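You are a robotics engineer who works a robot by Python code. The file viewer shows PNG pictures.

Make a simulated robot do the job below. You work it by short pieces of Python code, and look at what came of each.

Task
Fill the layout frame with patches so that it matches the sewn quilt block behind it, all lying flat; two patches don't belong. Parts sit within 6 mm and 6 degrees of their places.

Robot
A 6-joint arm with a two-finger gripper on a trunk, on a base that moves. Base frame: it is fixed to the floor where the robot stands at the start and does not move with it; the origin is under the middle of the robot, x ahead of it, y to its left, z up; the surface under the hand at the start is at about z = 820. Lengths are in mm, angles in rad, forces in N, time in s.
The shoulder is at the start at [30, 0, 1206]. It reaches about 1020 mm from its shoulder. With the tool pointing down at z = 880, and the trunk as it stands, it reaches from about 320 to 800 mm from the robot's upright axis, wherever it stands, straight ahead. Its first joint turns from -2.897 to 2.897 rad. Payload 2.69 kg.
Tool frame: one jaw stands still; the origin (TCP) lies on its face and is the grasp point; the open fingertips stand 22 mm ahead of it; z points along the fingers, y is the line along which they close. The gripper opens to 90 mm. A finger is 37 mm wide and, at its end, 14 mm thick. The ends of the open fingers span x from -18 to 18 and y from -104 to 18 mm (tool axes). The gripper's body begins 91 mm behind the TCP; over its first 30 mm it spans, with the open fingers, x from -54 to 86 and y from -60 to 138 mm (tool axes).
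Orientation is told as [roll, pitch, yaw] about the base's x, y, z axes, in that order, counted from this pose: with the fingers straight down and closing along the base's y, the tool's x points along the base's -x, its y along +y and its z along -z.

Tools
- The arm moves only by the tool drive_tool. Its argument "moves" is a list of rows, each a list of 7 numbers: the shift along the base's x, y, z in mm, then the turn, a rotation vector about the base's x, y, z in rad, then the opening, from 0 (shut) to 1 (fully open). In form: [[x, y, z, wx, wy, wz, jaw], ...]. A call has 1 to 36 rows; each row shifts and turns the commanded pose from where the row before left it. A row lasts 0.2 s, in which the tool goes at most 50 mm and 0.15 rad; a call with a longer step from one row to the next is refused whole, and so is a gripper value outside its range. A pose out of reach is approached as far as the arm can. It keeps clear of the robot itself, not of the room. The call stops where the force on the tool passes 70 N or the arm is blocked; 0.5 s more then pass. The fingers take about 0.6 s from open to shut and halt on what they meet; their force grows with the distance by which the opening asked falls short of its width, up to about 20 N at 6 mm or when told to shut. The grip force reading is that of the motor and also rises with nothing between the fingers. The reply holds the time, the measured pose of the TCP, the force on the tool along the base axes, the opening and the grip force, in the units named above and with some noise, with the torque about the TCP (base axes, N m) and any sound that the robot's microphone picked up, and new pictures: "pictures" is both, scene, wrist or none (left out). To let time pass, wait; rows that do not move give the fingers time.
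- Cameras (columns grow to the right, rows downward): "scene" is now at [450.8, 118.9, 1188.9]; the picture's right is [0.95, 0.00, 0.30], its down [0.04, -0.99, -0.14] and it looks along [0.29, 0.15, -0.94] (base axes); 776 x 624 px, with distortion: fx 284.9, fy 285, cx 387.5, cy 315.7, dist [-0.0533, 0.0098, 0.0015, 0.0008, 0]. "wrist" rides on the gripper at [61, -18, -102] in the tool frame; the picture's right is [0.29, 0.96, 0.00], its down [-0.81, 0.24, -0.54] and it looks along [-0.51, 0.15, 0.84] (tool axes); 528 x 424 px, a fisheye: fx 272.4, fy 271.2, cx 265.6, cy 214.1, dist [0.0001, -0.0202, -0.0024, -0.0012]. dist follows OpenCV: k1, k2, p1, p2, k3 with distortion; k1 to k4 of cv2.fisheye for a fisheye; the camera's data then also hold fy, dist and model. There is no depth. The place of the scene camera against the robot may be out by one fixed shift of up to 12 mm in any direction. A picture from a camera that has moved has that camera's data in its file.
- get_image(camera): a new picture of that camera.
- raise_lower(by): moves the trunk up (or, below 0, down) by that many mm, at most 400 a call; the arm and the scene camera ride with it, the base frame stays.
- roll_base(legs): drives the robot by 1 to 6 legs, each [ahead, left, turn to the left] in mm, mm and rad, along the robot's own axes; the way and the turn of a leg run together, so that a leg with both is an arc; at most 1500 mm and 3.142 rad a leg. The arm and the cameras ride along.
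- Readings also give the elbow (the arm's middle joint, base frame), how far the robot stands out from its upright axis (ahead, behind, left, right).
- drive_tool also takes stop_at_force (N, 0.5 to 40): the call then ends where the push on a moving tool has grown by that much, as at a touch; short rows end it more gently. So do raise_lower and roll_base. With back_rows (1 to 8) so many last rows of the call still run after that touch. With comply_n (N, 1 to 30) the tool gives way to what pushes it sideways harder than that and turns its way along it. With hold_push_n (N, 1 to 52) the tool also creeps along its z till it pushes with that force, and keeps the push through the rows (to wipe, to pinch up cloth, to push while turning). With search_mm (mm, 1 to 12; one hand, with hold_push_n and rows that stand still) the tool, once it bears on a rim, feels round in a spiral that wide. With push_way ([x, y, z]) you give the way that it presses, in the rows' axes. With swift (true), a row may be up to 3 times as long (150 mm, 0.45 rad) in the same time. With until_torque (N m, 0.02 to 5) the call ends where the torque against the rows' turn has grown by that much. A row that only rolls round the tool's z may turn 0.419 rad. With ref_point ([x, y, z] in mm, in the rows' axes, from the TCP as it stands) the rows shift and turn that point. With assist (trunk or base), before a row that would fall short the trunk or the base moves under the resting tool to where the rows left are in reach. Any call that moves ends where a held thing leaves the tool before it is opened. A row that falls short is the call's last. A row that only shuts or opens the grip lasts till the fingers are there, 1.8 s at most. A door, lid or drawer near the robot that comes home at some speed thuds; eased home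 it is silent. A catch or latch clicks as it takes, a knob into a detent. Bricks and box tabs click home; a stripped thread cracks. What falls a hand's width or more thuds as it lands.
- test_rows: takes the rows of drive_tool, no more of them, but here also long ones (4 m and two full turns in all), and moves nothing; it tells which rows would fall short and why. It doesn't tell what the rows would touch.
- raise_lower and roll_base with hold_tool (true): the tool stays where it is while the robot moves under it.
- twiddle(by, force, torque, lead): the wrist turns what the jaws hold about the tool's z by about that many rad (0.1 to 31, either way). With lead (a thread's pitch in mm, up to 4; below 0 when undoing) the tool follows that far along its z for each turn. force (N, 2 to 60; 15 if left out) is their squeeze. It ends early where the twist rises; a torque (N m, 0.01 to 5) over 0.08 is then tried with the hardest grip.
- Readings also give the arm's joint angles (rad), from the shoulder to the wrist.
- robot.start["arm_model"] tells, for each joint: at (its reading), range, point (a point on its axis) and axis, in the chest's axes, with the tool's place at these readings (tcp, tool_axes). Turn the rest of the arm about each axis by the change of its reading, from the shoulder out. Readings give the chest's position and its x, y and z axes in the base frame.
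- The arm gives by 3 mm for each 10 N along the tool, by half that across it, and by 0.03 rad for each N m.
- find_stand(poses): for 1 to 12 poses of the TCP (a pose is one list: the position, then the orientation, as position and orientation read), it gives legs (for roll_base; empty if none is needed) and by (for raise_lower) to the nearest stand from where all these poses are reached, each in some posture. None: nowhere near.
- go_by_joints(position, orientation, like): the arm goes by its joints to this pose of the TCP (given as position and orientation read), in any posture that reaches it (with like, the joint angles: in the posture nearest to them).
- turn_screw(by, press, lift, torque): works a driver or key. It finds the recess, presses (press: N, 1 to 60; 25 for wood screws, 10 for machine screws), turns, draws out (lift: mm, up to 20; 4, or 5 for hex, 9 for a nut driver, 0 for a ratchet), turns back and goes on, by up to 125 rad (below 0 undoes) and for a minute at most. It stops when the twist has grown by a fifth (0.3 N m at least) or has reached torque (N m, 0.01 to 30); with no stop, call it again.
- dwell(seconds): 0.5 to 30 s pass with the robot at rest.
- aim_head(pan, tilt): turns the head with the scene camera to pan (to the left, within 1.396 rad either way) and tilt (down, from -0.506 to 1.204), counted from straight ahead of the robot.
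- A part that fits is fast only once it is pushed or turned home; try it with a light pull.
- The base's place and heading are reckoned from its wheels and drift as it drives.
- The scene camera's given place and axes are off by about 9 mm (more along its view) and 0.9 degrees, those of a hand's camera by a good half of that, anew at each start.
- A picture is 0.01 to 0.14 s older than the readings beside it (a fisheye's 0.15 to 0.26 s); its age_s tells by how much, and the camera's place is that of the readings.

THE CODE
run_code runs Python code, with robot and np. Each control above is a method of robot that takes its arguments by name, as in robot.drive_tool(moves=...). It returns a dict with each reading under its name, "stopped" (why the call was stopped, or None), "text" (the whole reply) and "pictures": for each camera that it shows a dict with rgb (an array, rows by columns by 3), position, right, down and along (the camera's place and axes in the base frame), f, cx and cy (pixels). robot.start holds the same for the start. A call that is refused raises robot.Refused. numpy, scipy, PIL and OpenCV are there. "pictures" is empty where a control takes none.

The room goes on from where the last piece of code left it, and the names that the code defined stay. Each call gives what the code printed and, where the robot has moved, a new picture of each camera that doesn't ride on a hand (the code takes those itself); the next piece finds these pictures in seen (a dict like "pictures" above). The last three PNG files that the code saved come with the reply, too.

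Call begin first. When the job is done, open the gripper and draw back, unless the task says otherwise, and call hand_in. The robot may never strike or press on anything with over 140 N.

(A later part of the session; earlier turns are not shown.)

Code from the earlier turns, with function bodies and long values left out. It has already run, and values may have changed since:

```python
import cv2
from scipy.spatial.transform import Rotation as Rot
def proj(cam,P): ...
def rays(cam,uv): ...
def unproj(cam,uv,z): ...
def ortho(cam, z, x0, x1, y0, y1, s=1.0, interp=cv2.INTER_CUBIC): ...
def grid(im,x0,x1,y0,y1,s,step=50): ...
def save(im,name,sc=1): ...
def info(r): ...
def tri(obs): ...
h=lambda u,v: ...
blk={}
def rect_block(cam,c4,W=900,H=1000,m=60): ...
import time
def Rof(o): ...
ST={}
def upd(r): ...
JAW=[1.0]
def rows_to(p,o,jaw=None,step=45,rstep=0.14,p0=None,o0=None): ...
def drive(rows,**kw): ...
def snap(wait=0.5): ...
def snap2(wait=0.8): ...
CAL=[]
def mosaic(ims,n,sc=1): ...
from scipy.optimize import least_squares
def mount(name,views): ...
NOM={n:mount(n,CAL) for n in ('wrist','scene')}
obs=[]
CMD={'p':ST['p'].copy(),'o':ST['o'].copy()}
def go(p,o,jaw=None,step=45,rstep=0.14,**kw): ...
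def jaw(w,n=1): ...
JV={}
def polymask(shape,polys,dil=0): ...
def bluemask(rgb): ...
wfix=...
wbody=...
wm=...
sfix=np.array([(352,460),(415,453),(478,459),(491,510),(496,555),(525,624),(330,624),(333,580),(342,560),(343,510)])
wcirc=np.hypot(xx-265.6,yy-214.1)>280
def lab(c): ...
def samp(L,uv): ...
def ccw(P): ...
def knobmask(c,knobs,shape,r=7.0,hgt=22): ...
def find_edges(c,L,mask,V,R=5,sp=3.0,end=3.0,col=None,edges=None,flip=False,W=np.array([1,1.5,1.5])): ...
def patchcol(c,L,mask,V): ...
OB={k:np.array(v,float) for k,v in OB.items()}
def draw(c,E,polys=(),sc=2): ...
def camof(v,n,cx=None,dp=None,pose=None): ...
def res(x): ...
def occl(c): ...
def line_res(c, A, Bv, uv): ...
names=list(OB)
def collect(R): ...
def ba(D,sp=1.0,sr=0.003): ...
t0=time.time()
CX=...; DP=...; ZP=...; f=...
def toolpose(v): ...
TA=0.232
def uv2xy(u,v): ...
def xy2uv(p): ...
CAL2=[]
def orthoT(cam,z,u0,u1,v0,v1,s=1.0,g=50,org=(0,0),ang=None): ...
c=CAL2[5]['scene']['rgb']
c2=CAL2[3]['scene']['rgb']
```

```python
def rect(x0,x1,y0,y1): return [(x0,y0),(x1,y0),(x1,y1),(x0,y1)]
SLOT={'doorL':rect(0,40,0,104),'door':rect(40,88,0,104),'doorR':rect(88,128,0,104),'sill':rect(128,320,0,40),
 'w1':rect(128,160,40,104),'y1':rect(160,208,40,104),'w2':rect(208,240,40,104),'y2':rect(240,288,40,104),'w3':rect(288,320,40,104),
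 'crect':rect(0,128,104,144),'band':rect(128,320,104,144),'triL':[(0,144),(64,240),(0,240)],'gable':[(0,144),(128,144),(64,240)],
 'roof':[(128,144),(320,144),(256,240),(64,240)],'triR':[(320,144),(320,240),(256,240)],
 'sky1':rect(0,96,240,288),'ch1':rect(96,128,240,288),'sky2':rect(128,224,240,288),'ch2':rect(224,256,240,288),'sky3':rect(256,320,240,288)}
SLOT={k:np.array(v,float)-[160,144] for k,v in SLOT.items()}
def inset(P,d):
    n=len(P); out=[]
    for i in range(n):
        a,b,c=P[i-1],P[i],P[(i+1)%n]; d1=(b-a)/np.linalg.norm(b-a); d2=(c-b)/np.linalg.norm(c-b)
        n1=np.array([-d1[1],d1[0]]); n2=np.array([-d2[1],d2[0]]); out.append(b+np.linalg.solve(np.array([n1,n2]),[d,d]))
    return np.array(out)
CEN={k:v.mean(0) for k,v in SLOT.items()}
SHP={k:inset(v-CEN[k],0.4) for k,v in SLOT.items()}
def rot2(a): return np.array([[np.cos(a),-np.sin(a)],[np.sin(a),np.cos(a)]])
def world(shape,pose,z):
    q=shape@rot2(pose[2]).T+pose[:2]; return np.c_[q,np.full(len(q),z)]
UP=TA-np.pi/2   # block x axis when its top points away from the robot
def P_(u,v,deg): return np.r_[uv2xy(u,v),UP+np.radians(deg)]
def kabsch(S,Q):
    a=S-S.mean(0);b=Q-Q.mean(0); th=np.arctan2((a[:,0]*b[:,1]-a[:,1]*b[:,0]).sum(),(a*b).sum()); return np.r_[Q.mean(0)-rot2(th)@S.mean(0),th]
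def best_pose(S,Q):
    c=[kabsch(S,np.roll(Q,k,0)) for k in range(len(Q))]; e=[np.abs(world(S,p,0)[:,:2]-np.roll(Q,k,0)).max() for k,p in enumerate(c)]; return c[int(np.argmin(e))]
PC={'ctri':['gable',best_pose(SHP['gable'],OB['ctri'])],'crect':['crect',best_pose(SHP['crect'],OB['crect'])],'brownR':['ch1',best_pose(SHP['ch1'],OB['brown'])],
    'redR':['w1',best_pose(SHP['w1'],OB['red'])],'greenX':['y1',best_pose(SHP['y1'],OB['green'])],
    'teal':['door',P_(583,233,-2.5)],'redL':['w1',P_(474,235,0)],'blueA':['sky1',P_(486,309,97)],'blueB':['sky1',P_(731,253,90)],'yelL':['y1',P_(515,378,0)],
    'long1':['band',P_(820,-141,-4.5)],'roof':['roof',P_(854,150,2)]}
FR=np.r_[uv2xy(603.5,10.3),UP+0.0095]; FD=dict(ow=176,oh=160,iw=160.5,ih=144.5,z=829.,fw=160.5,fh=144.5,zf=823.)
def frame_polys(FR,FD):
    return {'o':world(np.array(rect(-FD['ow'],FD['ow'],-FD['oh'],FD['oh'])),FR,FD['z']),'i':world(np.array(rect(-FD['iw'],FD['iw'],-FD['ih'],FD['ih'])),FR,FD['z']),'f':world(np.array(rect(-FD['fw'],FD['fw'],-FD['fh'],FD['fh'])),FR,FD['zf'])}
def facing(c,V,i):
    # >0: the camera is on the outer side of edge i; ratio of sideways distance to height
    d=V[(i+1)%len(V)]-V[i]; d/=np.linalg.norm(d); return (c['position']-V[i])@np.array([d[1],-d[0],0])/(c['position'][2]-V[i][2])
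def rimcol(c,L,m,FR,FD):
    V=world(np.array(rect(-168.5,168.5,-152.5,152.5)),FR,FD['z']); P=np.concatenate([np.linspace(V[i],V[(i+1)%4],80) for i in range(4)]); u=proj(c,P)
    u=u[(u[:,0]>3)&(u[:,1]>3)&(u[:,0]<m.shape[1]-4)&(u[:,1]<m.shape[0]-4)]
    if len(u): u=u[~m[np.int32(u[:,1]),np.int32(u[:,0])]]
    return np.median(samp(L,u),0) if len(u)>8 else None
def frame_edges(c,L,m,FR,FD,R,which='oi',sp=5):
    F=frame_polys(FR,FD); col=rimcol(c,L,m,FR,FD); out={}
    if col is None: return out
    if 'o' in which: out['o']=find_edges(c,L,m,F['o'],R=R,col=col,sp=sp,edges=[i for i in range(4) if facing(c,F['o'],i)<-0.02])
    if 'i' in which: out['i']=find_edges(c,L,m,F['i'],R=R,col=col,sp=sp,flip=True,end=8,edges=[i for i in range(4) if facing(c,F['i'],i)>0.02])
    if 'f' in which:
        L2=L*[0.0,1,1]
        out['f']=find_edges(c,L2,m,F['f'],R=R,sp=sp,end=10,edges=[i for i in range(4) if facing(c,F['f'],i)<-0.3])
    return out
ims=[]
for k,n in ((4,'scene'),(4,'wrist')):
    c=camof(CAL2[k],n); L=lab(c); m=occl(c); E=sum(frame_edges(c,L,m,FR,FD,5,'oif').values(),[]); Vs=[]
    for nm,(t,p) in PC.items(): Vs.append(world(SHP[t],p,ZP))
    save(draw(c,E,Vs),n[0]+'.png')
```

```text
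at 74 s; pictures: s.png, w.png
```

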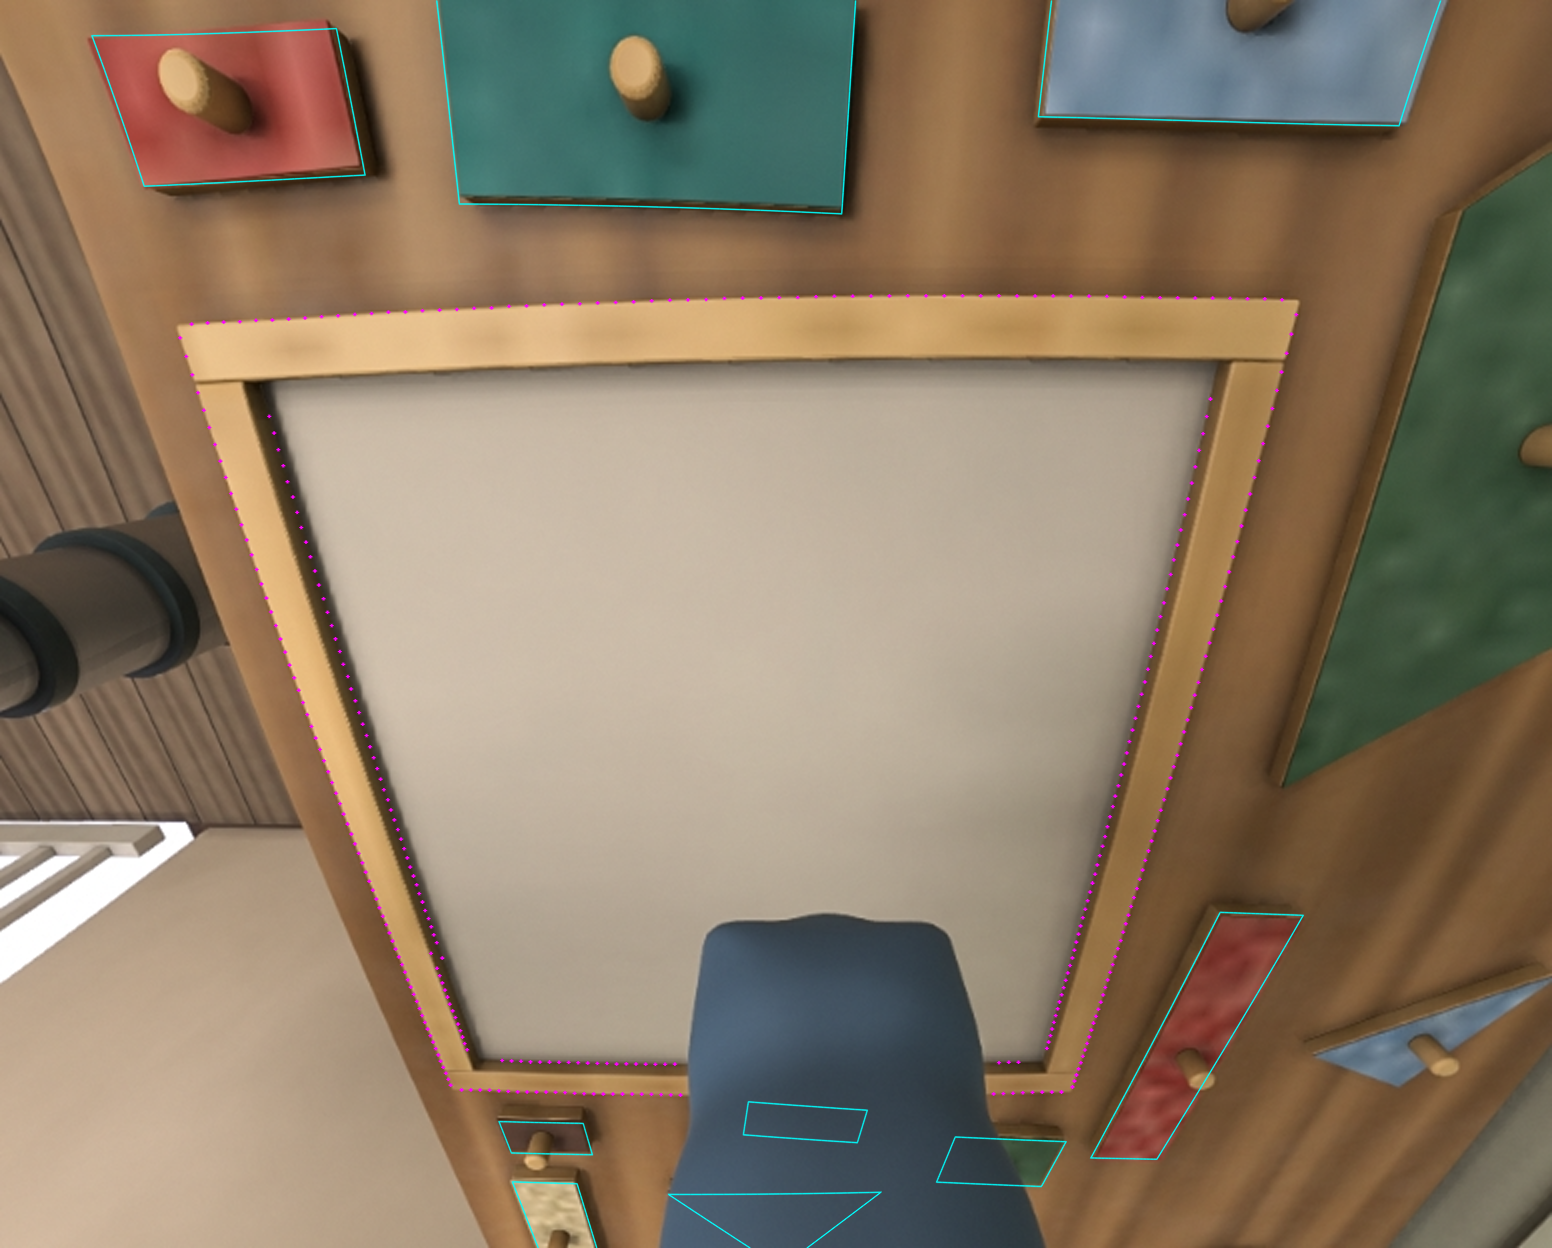

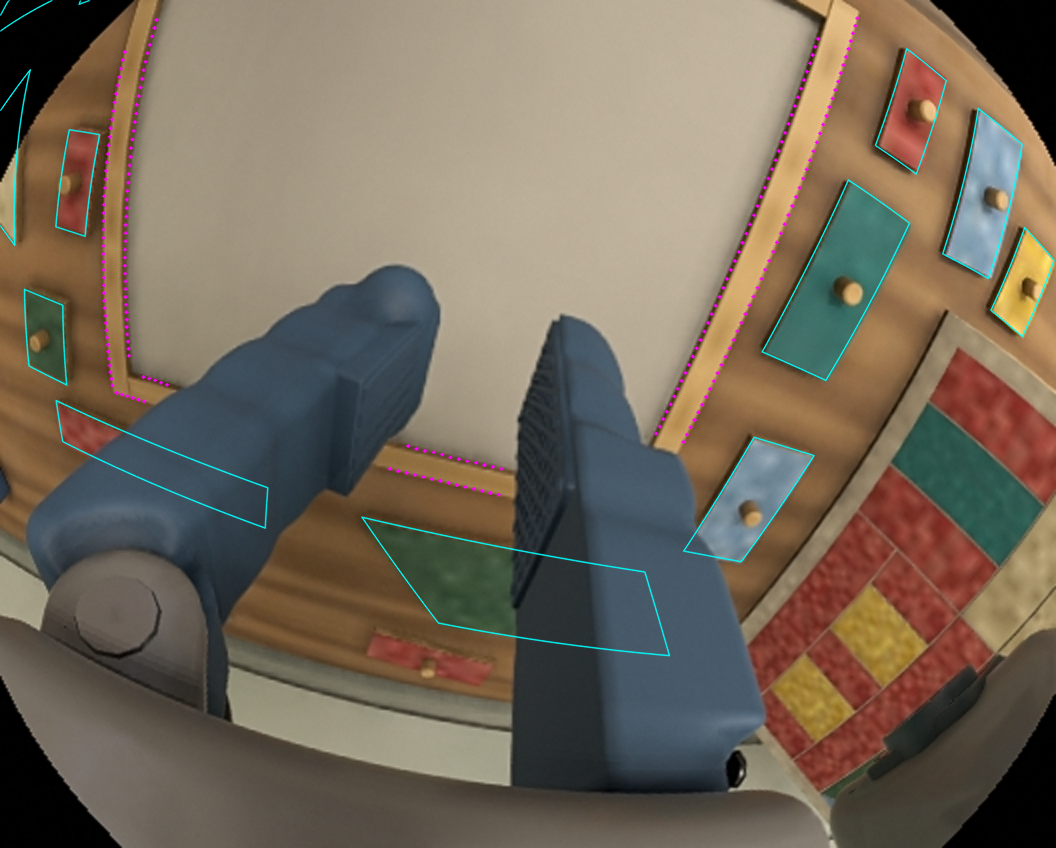

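```python
ALL=CAL+CAL2; DP=np.zeros((len(ALL),6)); pn=list(PC); fk=list(FD)
def camrays(c,E):
    c0=dict(c); c0['right'],c0['down'],c0['along']=np.eye(3); return rays(c0,np.array([e[2] for e in E]))
def collect2(R):
    D=[]
    for k,v in enumerate(ALL):
        for n in ('wrist','scene'):
            c=camof(v,n,dp=DP[k]); L=lab(c); m=occl(c)|knobmask(c,[np.r_[p[:2],ZP] for t,p in PC.values()],L.shape[:2])
            idx=[];E=[];off=0
            for nm in pn:
                t,p=PC[nm]; V=world(SHP[t],p,ZP); col=patchcol(c,L,m,V)
                if col is not None and not (nm=='redR' and k==0):
                    for e in find_edges(c,L,m,V,R=R,col=col,sp=5):
                        if e[5]>0.7: idx.append((off+e[0],off+(e[0]+1)%len(V))); E.append(e)
                off+=len(V)
            fe=frame_edges(c,L,m,FR,FD,min(R,4),'oif',sp=8)
            for w in 'oif':
                for e in fe.get(w,[]):
                    if e[5]>0.7: idx.append((off+e[0],off+(e[0]+1)%4)); E.append(e)
                off+=4
            if idx: D.append((k,n,np.array(idx),camrays(c,E)))
    return D
def ba2(D,sp=0.3,sr=0.0008):
    K=len(ALL); npn=len(pn); TP=[toolpose(v) for v in ALL]
    def unpack(x):
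        o=16+3*npn
        return {'wrist':x[:6],'scene':x[6:15]},x[15],x[16:o].reshape(-1,3),x[o:o+3],dict(zip(fk,x[o+3:o+11])),x[o+11],x[o+12:].reshape(K,6)
    def res(x):
        cx,z,P,fr,fd,ins,dp=unpack(x); F=frame_polys(fr,fd)
        V=np.concatenate([world(SHP[PC[n][0]]+(INS1[PC[n][0]])*ins,p,z) for n,p in zip(pn,P)]+[F[w] for w in 'oif']); r=[]
        for k,n,idx,d in D:
            c=camof(ALL[k],n,cx[n],dp[k],TP[k]); A=np.stack([c['right'],c['down'],c['along']])
            nr=np.cross(V[idx[:,0]]-c['position'],V[idx[:,1]]-c['position']); nr/=np.linalg.norm(nr,axis=1,keepdims=True)
            r.append(((d@A)*nr).sum(1)*c['f'])
        r=np.concatenate(r); r=np.sign(r)*np.sqrt(np.log1p((r/0.5)**2))*0.5/0.9
        return np.r_[r,x[:3]/5,x[3:6]/0.01,x[6:9]/9,x[9:12]/0.016,x[12:15]/7,(dp/np.r_[[sp]*3,[sr]*3]).ravel()]
    x0=np.r_[CX['wrist'],CX['scene'],ZP,np.concatenate([PC[n][1] for n in pn]),FR,[FD[k] for k in fk],0,DP.ravel()]
    f=least_squares(res,x0,x_scale='jac',max_nfev=8)
    return f,unpack(f.x)
INS1={k:inset(SHP[k],1)-SHP[k] for k in SHP}
t0=time.time()
for R in (7,3):
    D=collect2(R); f,(cx,z,P,fr,fd,ins,dp)=ba2(D); CX={k:v.copy() for k,v in cx.items()}; ZP=z; DP=dp.copy(); FR=fr.copy(); FD=fd
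    for n,p in zip(pn,P): PC[n][1]=p.copy()
    N=sum(len(d[2]) for d in D); print(R,N,np.median(np.abs(f.fun[:N])),time.time()-t0)
print(CX,ZP,'extra inset',ins); print(FR,xy2uv(FR),FR[2]+np.pi/2,{k:round(v,2) for k,v in FD.items()}); print(np.c_[DP[:,:3],DP[:,3:]*1000].round(2))
```

```text
7 7890 0.11641578428404423 15.02199912071228
3 7867 0.11510959064841757 29.395615816116333
{'wrist': array([-0.22137846,  0.03842563, -3.04862064,  0.00108336, -0.00403301, -0.00393852]), 'scene': array([ 3.16264555, 10.21165527,  8.90592821,  0.01295173,  0.01085538,  0.00061455, -1.88664425, -4.70806929, -1.72564003])} 825.8298914474817 extra inset -0.07991496924793033
[585.0391473  148.76012152  -1.32577964] [603.56864839  10.25983929] 0.24501668869375903 {'ow': np.float64(176.2), 'oh': np.float64(160.15), 'iw': np.float64(160.58), 'ih': np.float64(144.53), 'z': np.float64(829.64), 'fw': np.float64(161.68), 'fh': np.float64(145.29), 'zf': np.float64(823.21)}
[[ 0.01  0.09  0.12  0.22 -0.09 -0.29]
 [-0.08  0.1  -0.05  0.36 -0.11  0.15]
 [-0.03  0.1  -0.01 -0.01  0.05 -0.04]
 [ 0.07  0.04 -0.02  0.3  -0.14 -0.04]
 [-0.01 -0.01 -0.02 -0.35  0.09  0.04]
 [-0.    0.05 -0.07 -0.12 -0.12 -0.19]
 [ 0.   -0.03 -0.08  0.02  0.17 -0.11]
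 [ 0.02  0.1   0.04 -0.03  0.17  0.08]
 [ 0.01 -0.09  0.11  0.35  0.1   0.06]
 [-0.03 -0.14  0.04  0.4   0.19  0.13]
 [-0.   -0.13 -0.01 -0.47  0.02 -0.19]
 [-0.07  0.09 -0.07 -0.25 -0.22 -0.02]
 [ 0.07  0.02  0.05 -0.12 -0.1   0.08]
 [-0.07  0.04 -0.01 -0.12  0.16 -0.15]
 [-0.04 -0.03 -0.03 -0.18  0.1   0.25]
 [-0.02 -0.05  0.08 -0.2   0.05  0.24]
 [ 0.18 -0.15 -0.06 -0.24 -0.16  0.04]]
at 74 s; pictures: none, as the robot has not moved
```

```python
for w in JV:
    p,R=toolpose(JV[w]); print(w,p.round(2),(1000*Rot.from_matrix(R@Rof((0,0,0.23)).T).as_rotvec()).round(1),JV[w]['scene']['q'])
def tp():
    c=robot.get_image(camera='scene')['pictures']['scene']; return toolpose({'scene':c})
def err():
    p,R=tp(); return p-CMD['p'],Rot.from_matrix(R@Rof(CMD['o']).T).as_rotvec()
go(np.r_[uv2xy(600,0),870],TA)
def pe(tag=''):
    p,R=tp(); print(tag,(p-p00).round(2),(CMD['p']-p00).round(2),(1000*Rot.from_matrix(R@Rof(CMD['o']).T).as_rotvec()).round(1),ST['r']['joint angles'],ST['r']['chest position'],ST['r']['time'])
p00=CMD['p'].copy(); pe()
for i in range(2): upd(robot.dwell(seconds=0.5)); pe('dwell')
for d in [(0,0,0),(0,0,0),(.5,0,0),(.5,0,0),(.5,0,0),(.5,0,0),(-.5,0,0),(-.5,0,0),(-.5,0,0),(-.5,0,0),(0,.5,0),(0,.5,0),(0,.5,0),(0,-.5,0),(0,-.5,0),(0,-.5,0),(0,0,-3),(0,0,-3),(0,0,3),(0,0,3)]:
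    go(CMD['p']+d,CMD['o']); upd(robot.dwell(seconds=0.5)); pe()
```

```text
90 [601.2  128.75 891.71] [-2.5 -3.3 -4.3] [-0.223, 0.908, 0.0, 1.66, -0.005, 0.569, 0.002]
32 [601.28 129.17 891.38] [-4.1 -0.8 -4.4] [-0.225, 0.909, 0.0, 1.656, -0.007, 0.574, 0.005]
26 [600.62 128.84 891.52] [-4.9  0.4 -4.5] [-0.225, 0.908, 0.0, 1.658, -0.009, 0.574, 0.005]
12 [600.97 128.9  891.75] [-3.6 -7.1 -4.5] [-0.225, 0.906, 0.0, 1.663, -0.01, 0.564, 0.007]
 [ 1.52 -0.46  1.66] [0. 0. 0.] [ 0.4 -0.7  0.3] [-0.243, 0.927, 0.0, 1.696, 0.0, 0.513, 0.01] [3.8, 0.8, 1206.2] 75.6
dwell [ 1.75 -0.34  1.14] [0. 0. 0.] [ 0.8 -1.3  0.2] [-0.243, 0.929, 0.0, 1.695, 0.0, 0.513, 0.01] [3.8, 0.8, 1206.2] 76.1
dwell [ 1.75 -0.34  1.24] [0. 0. 0.] [ 0.8 -1.3  0.2] [-0.243, 0.929, 0.0, 1.695, 0.0, 0.513, 0.01] [4.5, 0.2, 1205.6] 76.6
 [ 1.75 -0.34  1.24] [0. 0. 0.] [ 0.8 -1.2  0.3] [-0.243, 0.929, 0.0, 1.695, 0.0, 0.513, 0.01] [4.5, 0.2, 1205.6] 77.4
 [ 1.75 -0.34  1.24] [0. 0. 0.] [ 0.7 -1.2  0.3] [-0.243, 0.929, 0.0, 1.695, 0.0, 0.513, 0.01] [4.5, 0.2, 1205.6] 78.2
 [ 1.75 -0.34  1.24] [0.5 0.  0. ] [ 0.7 -1.2  0.3] [-0.243, 0.929, 0.0, 1.695, 0.0, 0.513, 0.01] [4.5, 0.2, 1205.6] 79.0
 [ 2.85 -0.14  1.34] [1. 0. 0.] [ 0.7 -1.2  0.3] [-0.243, 0.93, 0.0, 1.691, 0.0, 0.515, 0.01] [4.5, 0.2, 1205.6] 80.2
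 [ 2.85 -0.14  1.34] [1.5 0.  0. ] [ 0.7 -1.2  0.3] [-0.243, 0.93, 0.0, 1.691, 0.0, 0.515, 0.009] [4.5, 0.2, 1205.6] 81.0
 [ 4.05 -0.44  1.94] [2. 0. 0.] [ 0.7 -1.2  0.2] [-0.243, 0.93, 0.0, 1.688, 0.0, 0.518, 0.009] [4.5, 0.2, 1205.6] 82.0
 [ 3.05 -0.24  1.54] [1.5 0.  0. ] [ 0.8 -1.3  0.3] [-0.243, 0.929, 0.0, 1.691, 0.0, 0.517, 0.009] [4.5, 0.2, 1205.6] 82.9
 [2.15 0.06 2.24] [1. 0. 0.] [ 0.8 -1.3  0.3] [-0.243, 0.927, 0.0, 1.695, 0.0, 0.515, 0.01] [4.5, 0.2, 1205.6] 84.0
 [ 1.35 -0.74  1.84] [0.5 0.  0. ] [ 0.8 -1.3  0.2] [-0.243, 0.927, 0.0, 1.698, 0.0, 0.513, 0.009] [4.5, 0.2, 1205.6] 84.9
 [ 1.35 -0.74  1.84] [0. 0. 0.] [ 0.8 -1.2  0.3] [-0.243, 0.927, 0.0, 1.698, 0.0, 0.513, 0.009] [4.5, 0.2, 1205.6] 85.7
 [ 1.35 -0.74  1.84] [0.  0.5 0. ] [ 0.8 -1.2  0.3] [-0.243, 0.927, 0.0, 1.698, 0.0, 0.513, 0.009] [4.5, 0.2, 1205.6] 86.5
 [ 1.35 -0.24  1.44] [0. 1. 0.] [ 0.8 -1.3  0.3] [-0.243, 0.927, 0.0, 1.696, 0.0, 0.511, 0.01] [4.5, 0.2, 1205.6] 87.3
 [1.45 0.66 1.64] [0.  1.5 0. ] [ 0.8 -1.3  0.3] [-0.244, 0.927, 0.0, 1.696, 0.0, 0.513, 0.012] [4.5, 0.2, 1205.6] 88.5
 [1.65 0.16 2.34] [0. 1. 0.] [ 0.8 -1.3  0.2] [-0.244, 0.927, 0.0, 1.696, 0.0, 0.515, 0.01] [4.5, 0.2, 1205.6] 89.6
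 [ 1.85 -0.44  1.94] [0.  0.5 0. ] [ 0.8 -1.2  0.2] [-0.243, 0.927, 0.0, 1.695, 0.0, 0.513, 0.009] [4.5, 0.2, 1205.6] 90.6
 [ 1.85 -0.44  1.94] [0. 0. 0.] [ 0.7 -1.2  0.2] [-0.243, 0.927, 0.0, 1.695, 0.0, 0.513, 0.009] [4.5, 0.2, 1205.6] 91.4
 [ 1.27 -0.74 -1.05] [ 0.  0. -3.] [ 0.7 -1.6  0.2] [-0.243, 0.932, 0.0, 1.696, 0.0, 0.508, 0.009] [4.4, 0.2, 1205.6] 92.4
 [ 1.35 -0.74 -4.46] [ 0.  0. -6.] [ 0.8 -1.2  0.2] [-0.243, 0.939, 0.0, 1.693, 0.0, 0.504, 0.009] [4.5, 0.2, 1205.6] 93.6
 [ 1.35 -0.34 -0.76] [ 0.  0. -3.] [ 0.7 -1.2  0.3] [-0.243, 0.932, 0.0, 1.696, 0.0, 0.51, 0.01] [4.4, 0.2, 1205.6] 94.7
 [ 1.55 -0.84  1.84] [0. 0. 0.] [ 0.8 -1.2  0.3] [-0.243, 0.927, 0.0, 1.696, 0.0, 0.513, 0.009] [4.4, 0.2, 1205.6] 95.6
at 96 s; pictures: scene
```

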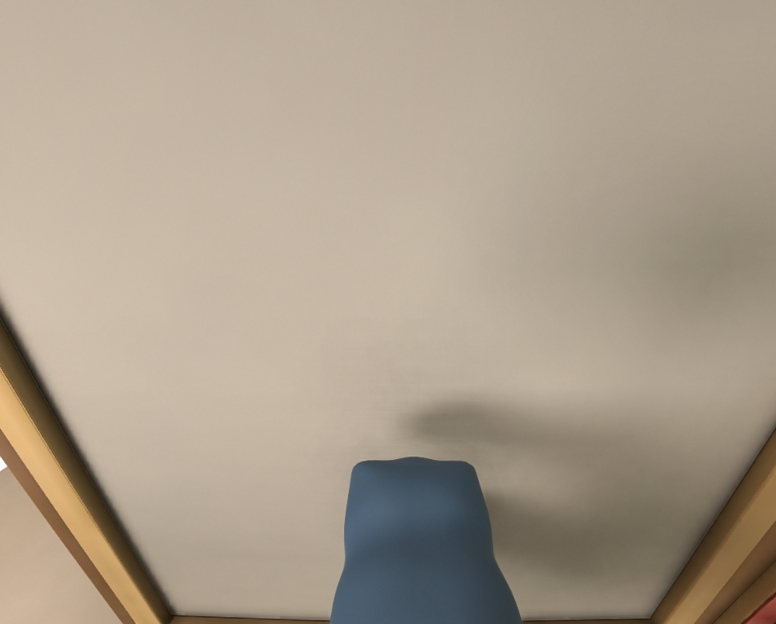

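```python
def goT(u,v,z,yaw=0,**kw): return go(np.r_[uv2xy(u,v),z],TA+yaw,**kw)
goT(600,0,1000)
path=[(350,0,1000,0),(330,300,1000,0),(400,620,1020,0)]
p0=CMD['p'];o0=CMD['o'];rows=[]
for u,v,z,y in path:
    p=np.r_[uv2xy(u,v),z];o=(0,0,TA+y); rows+=rows_to(p,o,step=500,rstep=1,p0=p0,o0=o0);p0=p;o0=o
print(robot.test_rows(moves=rows)['text'])
UV=[]
for u,v,z,y in path:
    r=goT(u,v,z,y); info(r); UV.append(snap2())
    if r['stopped']: break
save(mosaic([v['wrist']['rgb'] for v in UV],2,1.7),'w.png')
save(mosaic([v['scene']['rgb'] for v in UV],2,1),'s.png')
```

```text
every row is in reach
stopped None; time 98.6; position [342.4, 80.8, 1004.5]; orientation [0.002, -0.005, 0.232]; ft_force [0.8, 0.3, 0.4]; grip_width 25.4; grasp_force 0.1; 
stopped None; time 101.2; position [252.5, 368.9, 1004.8]; orientation [-0.008, -0.002, 0.231]; ft_force [0.5, 0.0, -0.5]; grip_width 25.4; grasp_force 0.2; 
stopped None; time 104.1; position [247.9, 694.4, 1023.0]; orientation [-0.007, 0.001, 0.232]; ft_force [-0.9, -0.2, -0.4]; grip_width 25.4; grasp_force 0.1;
at 105 s; pictures: scene, w.png, s.png
```

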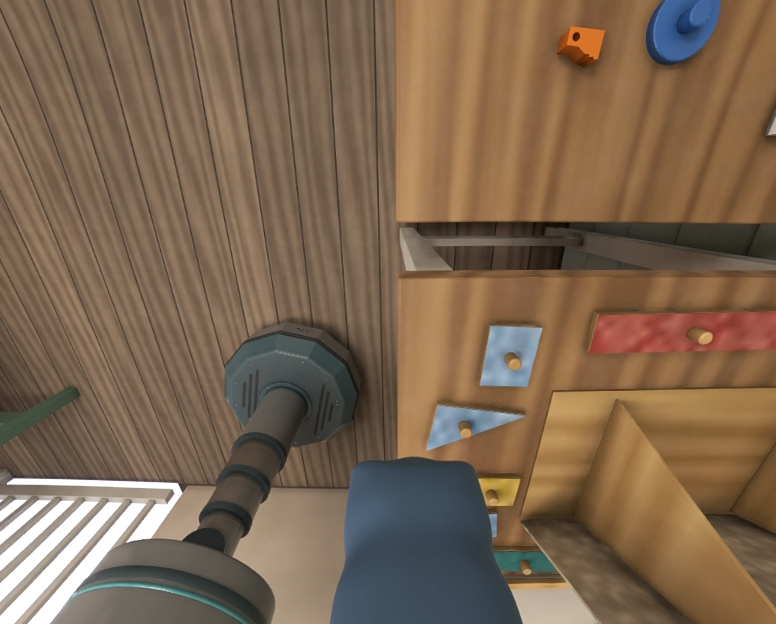

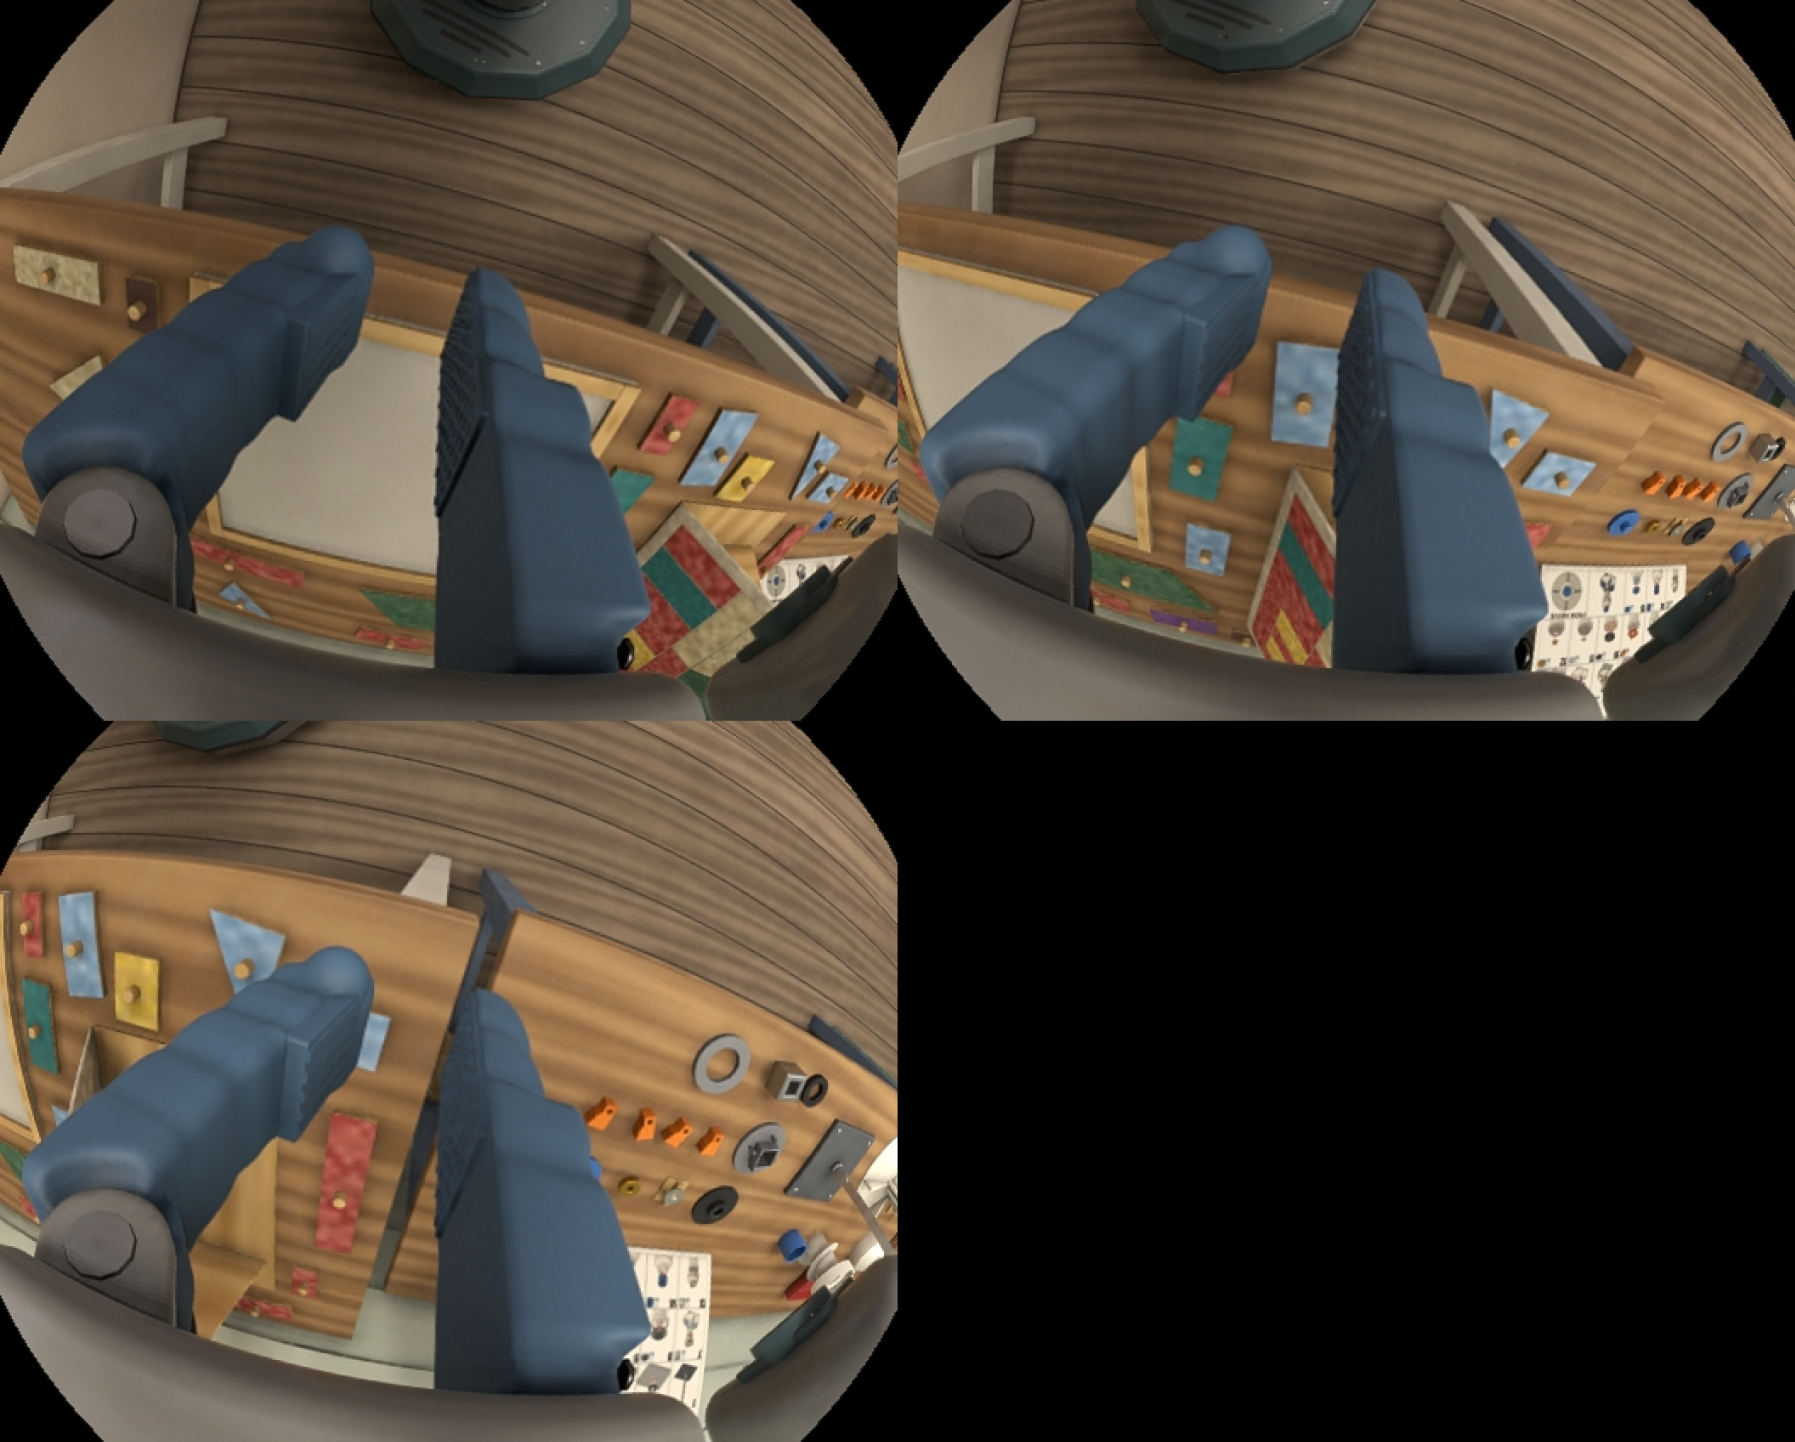

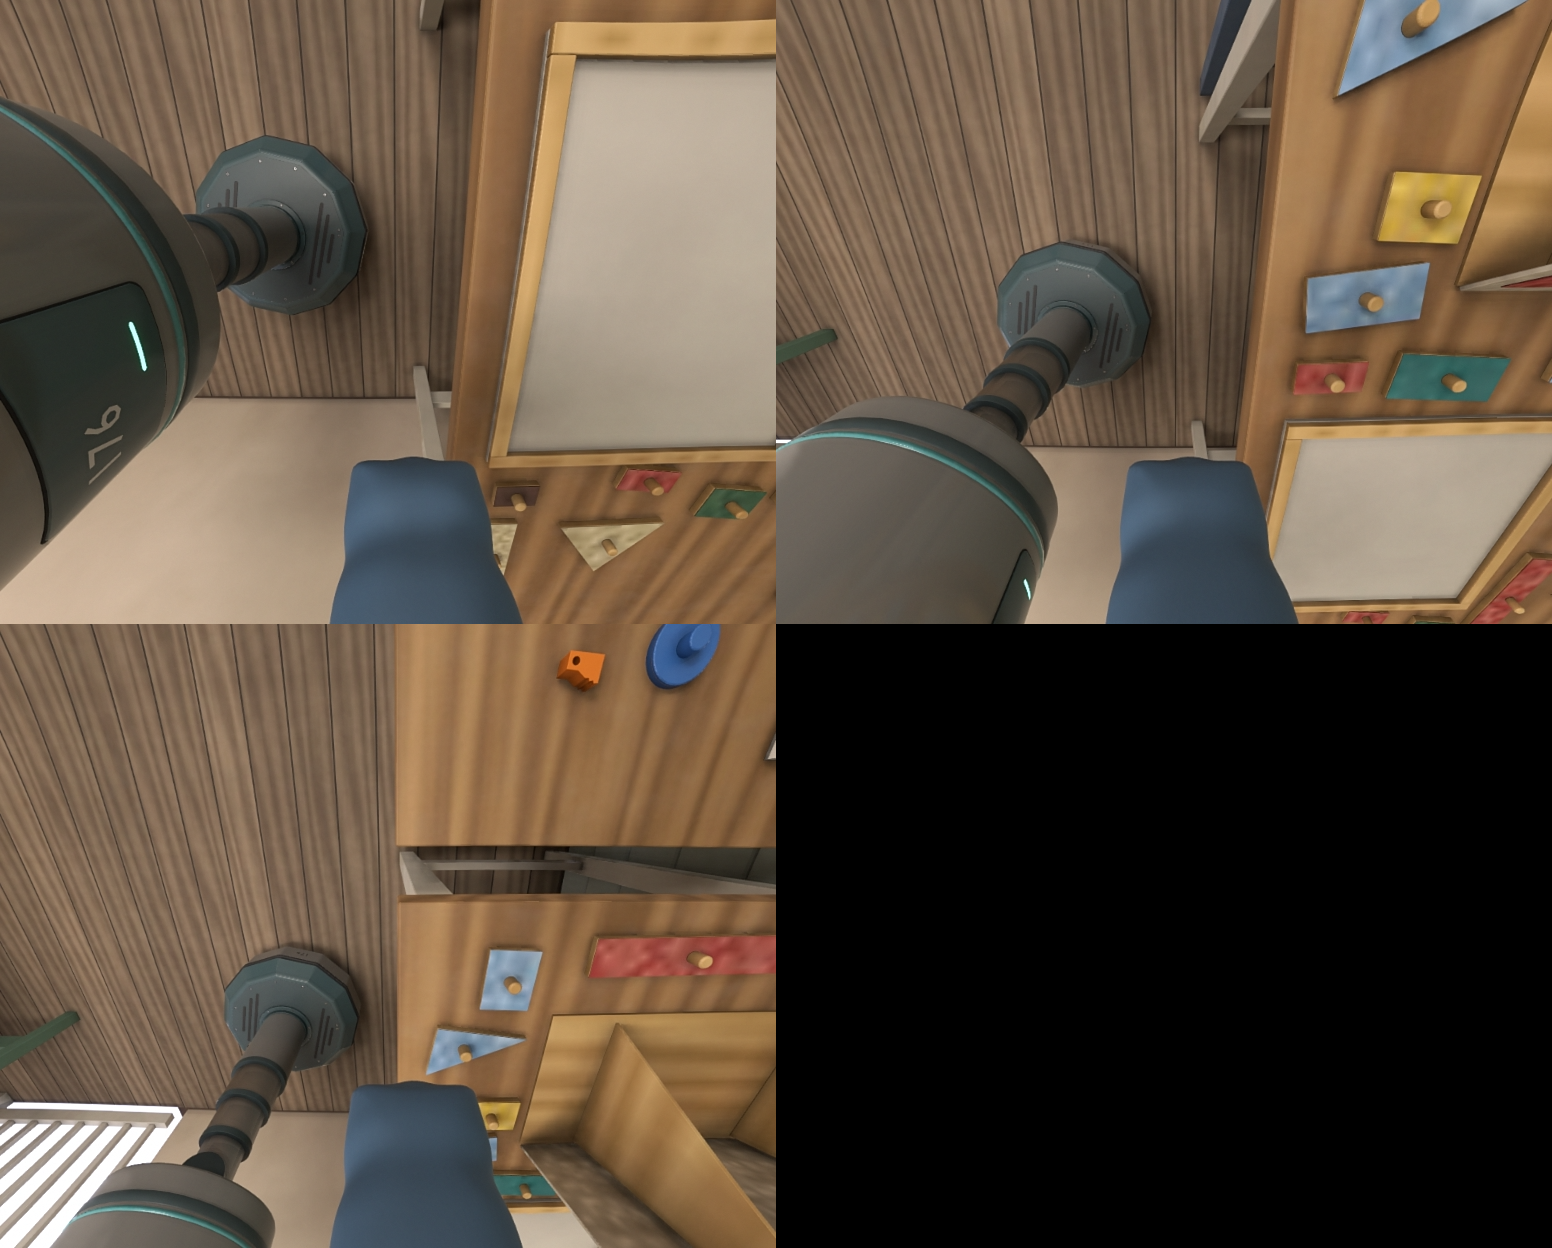

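```python
c=camof(UV[2],'wrist'); save(orthoT(c,826,380,1100,250,1000,1.5),'o1.png')
c0=camof(UV[0],'wrist'); c1=camof(UV[1],'wrist')
save(mosaic([orthoT(c0,0,-100,1100,-900,1100,0.5,100),orthoT(c1,0,-100,1100,-900,1100,0.5,100)],1),'o2.png')
for n in blk: print(n,xy2uv(blk[n]).round(),blk[n][2].round())
save(UV[2]['wrist']['rgb'][170:400,0:300],'z.png',4)
```

```text
TL [586. 469.] 1094.0
TR [901. 468.] 1100.0
BR [926. 343.] 826.0
BL [594. 336.] 830.0
at 105 s; pictures: o1.png, o2.png, z.png
```

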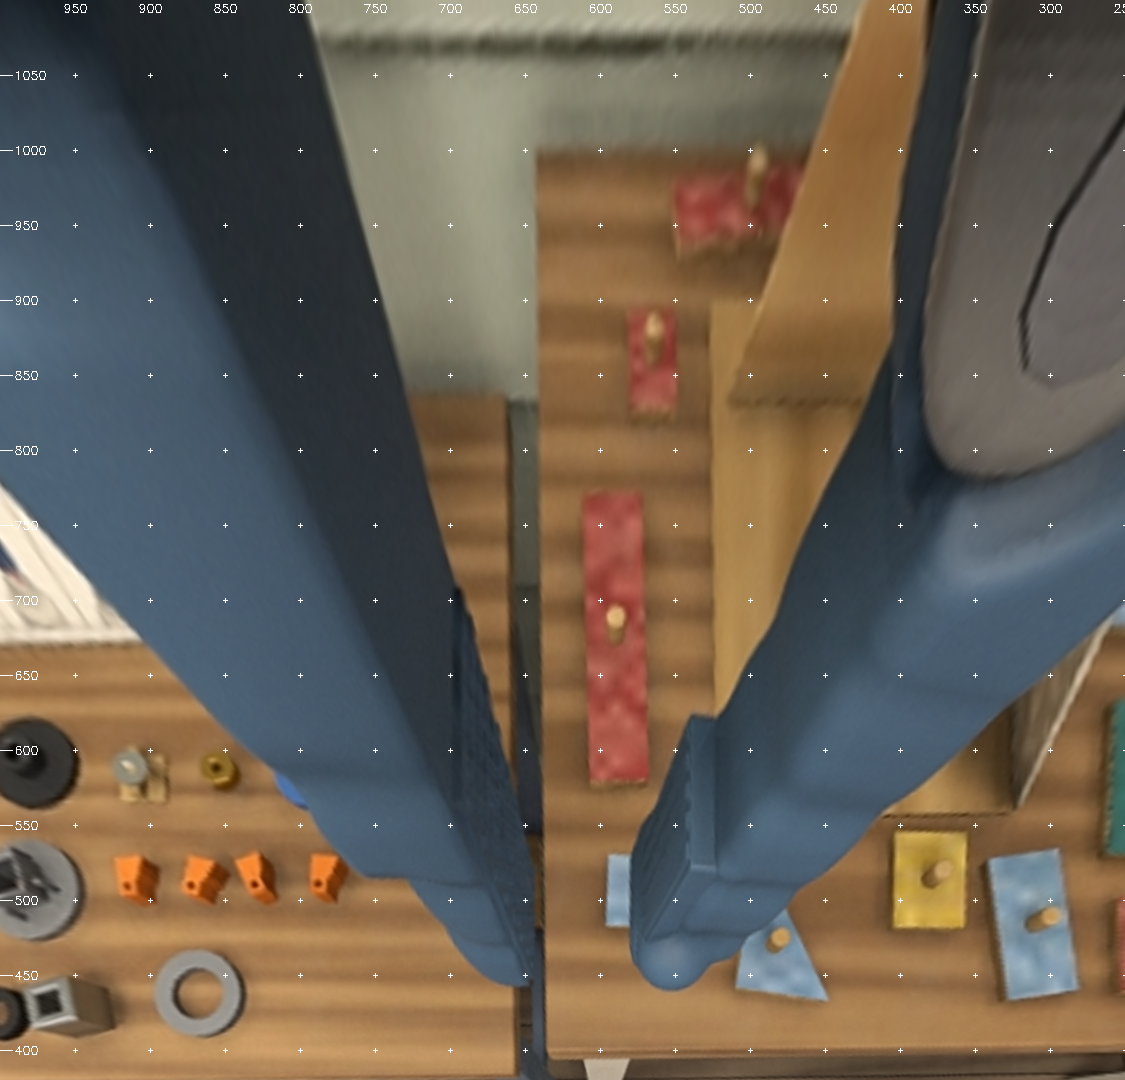

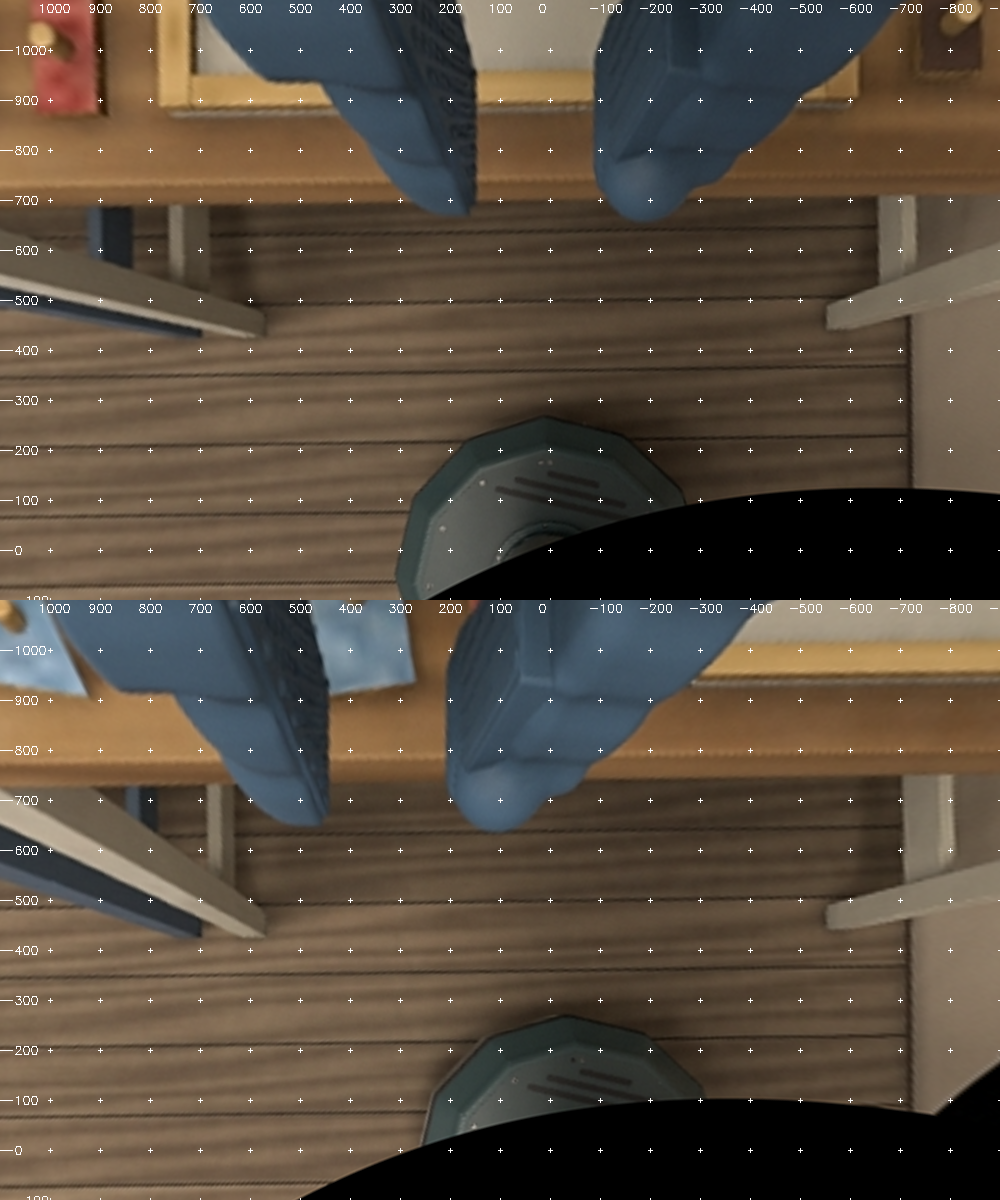

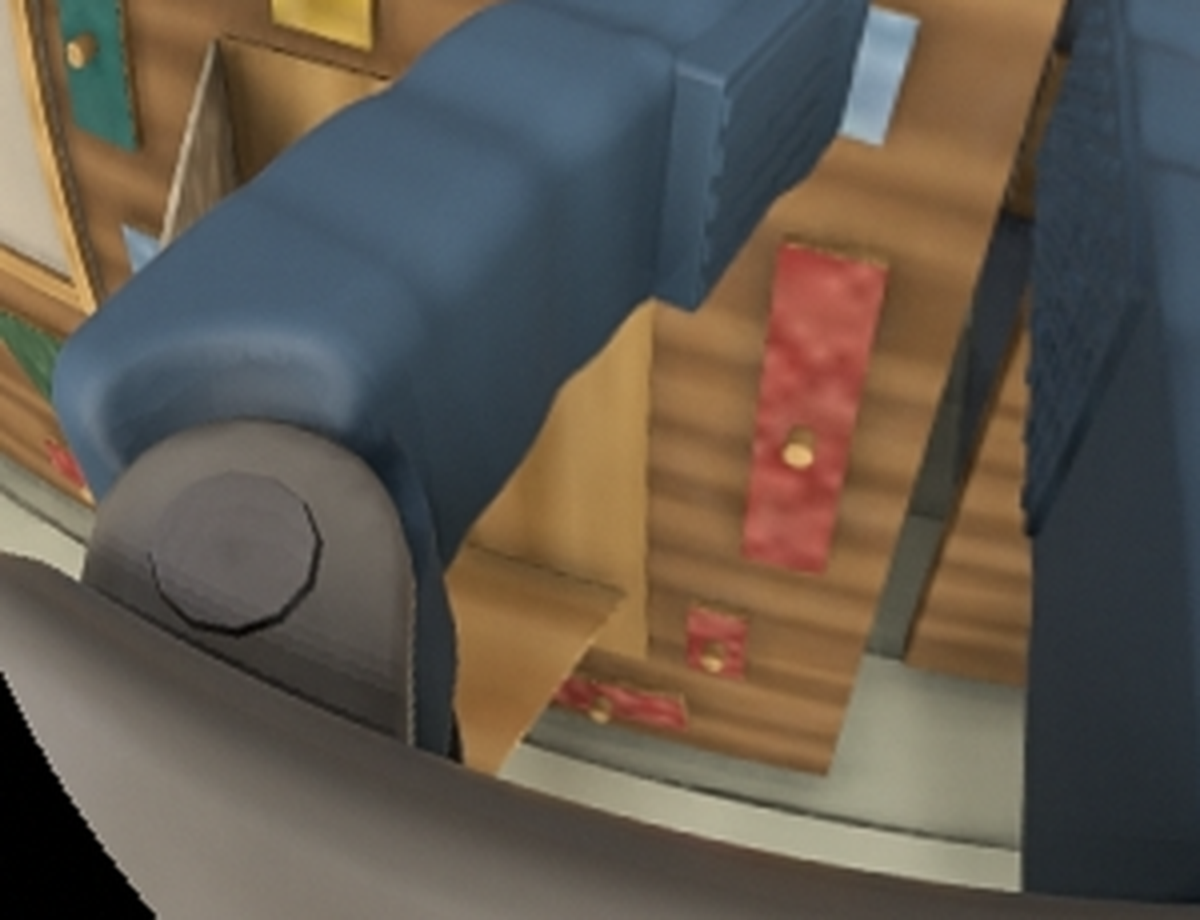

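```python
goT(330,300,1000); goT(450,0,1000); goT(600,0,900); r=goT(600,0,856); info(r)
def touch(dz=-20,f=3,step=1.0):
    n=int(abs(dz)/step); r=drive([[0,0,np.sign(dz)*step,0,0,0,JAW[0]]]*n,stop_at_force=f)
    r2=upd(robot.dwell(seconds=0.5)); p,R=tp(); print('touch',p.round(2),r2.get('mean force'),r2['position']); CMD['p']=ST['p'].copy(); CMD['o']=ST['o'].copy(); return p
for w in (26,11,60):
    jaw(w,2); touch(-20); goT(600,0,856)
jaw(26,2); goT(600,0,900)
```

```text
stopped None; time 111.5; position [584.7, 138.5, 856.8]; orientation [-0.004, -0.001, 0.232]; ft_force [-0.8, 0.2, 0.4]; grip_width 25.4; grasp_force 0.0; 
STOPPED stopped in row 13: the force on the tool changed by as much as was asked; the commanded pose now lies on the row's line, as far along as the tool got
touch [585.78 138.32 847.04] [1.37, -0.79, 1.72] [586.5, 137.5, 846.7]
STOPPED stopped in row 13: the force on the tool changed by as much as was asked; the commanded pose now lies on the row's line, as far along as the tool got
touch [582.83 137.87 847.05] [0.21, -0.94, 1.51] [582.9, 138.0, 846.6]
STOPPED stopped in row 12: the force on the tool changed by as much as was asked; the commanded pose now lies on the row's line, as far along as the tool got
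touch [583.96 138.93 847.15] [-0.04, -0.87, 1.37] [584.9, 139.2, 847.6]
at 129 s; pictures: scene
```

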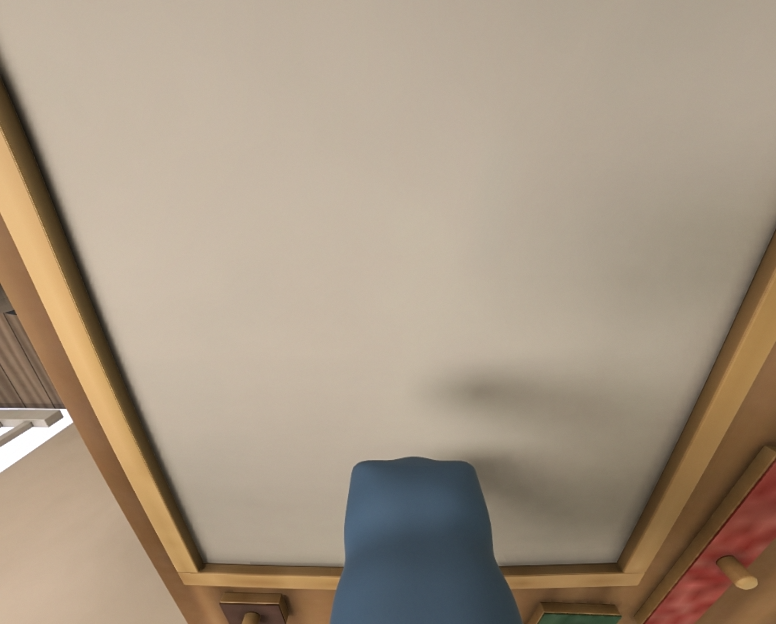

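```python
def knobview(c,xy,z,s=8,w=18):
    im=orthoT(c,z,-w,w,-w,w,s,0,org=xy).copy(); m=int(w*s)
    cv2.circle(im,(m,m),int(6*s),(0,255,255),1,cv2.LINE_AA); cv2.drawMarker(im,(m,m),(0,255,255),0,8,1); return im
ims=[]
for z in (ZP+18,ZP+20,ZP):
  for nm,v,n in (('teal',CAL2[4],'scene'),('teal',CAL2[7],'scene'),('teal',CAL2[6],'scene'),('ctri',CAL[1],'scene'),('ctri',CAL[3],'scene'),('ctri',CAL[6],'scene')):
    ims.append(knobview(camof(v,n),PC[nm][1][:2],z))
save(mosaic(ims,6),'k.png')
c=CAL[2]['scene']['rgb']; c2=CAL2[7]['scene']['rgb']; c3=CAL2[1]['scene']['rgb']
save(mosaic([c[40:220,576:776],c3[380:560,530:730]],2),'z.png',4)
```

```text
at 129 s; pictures: k.png, z.png
```

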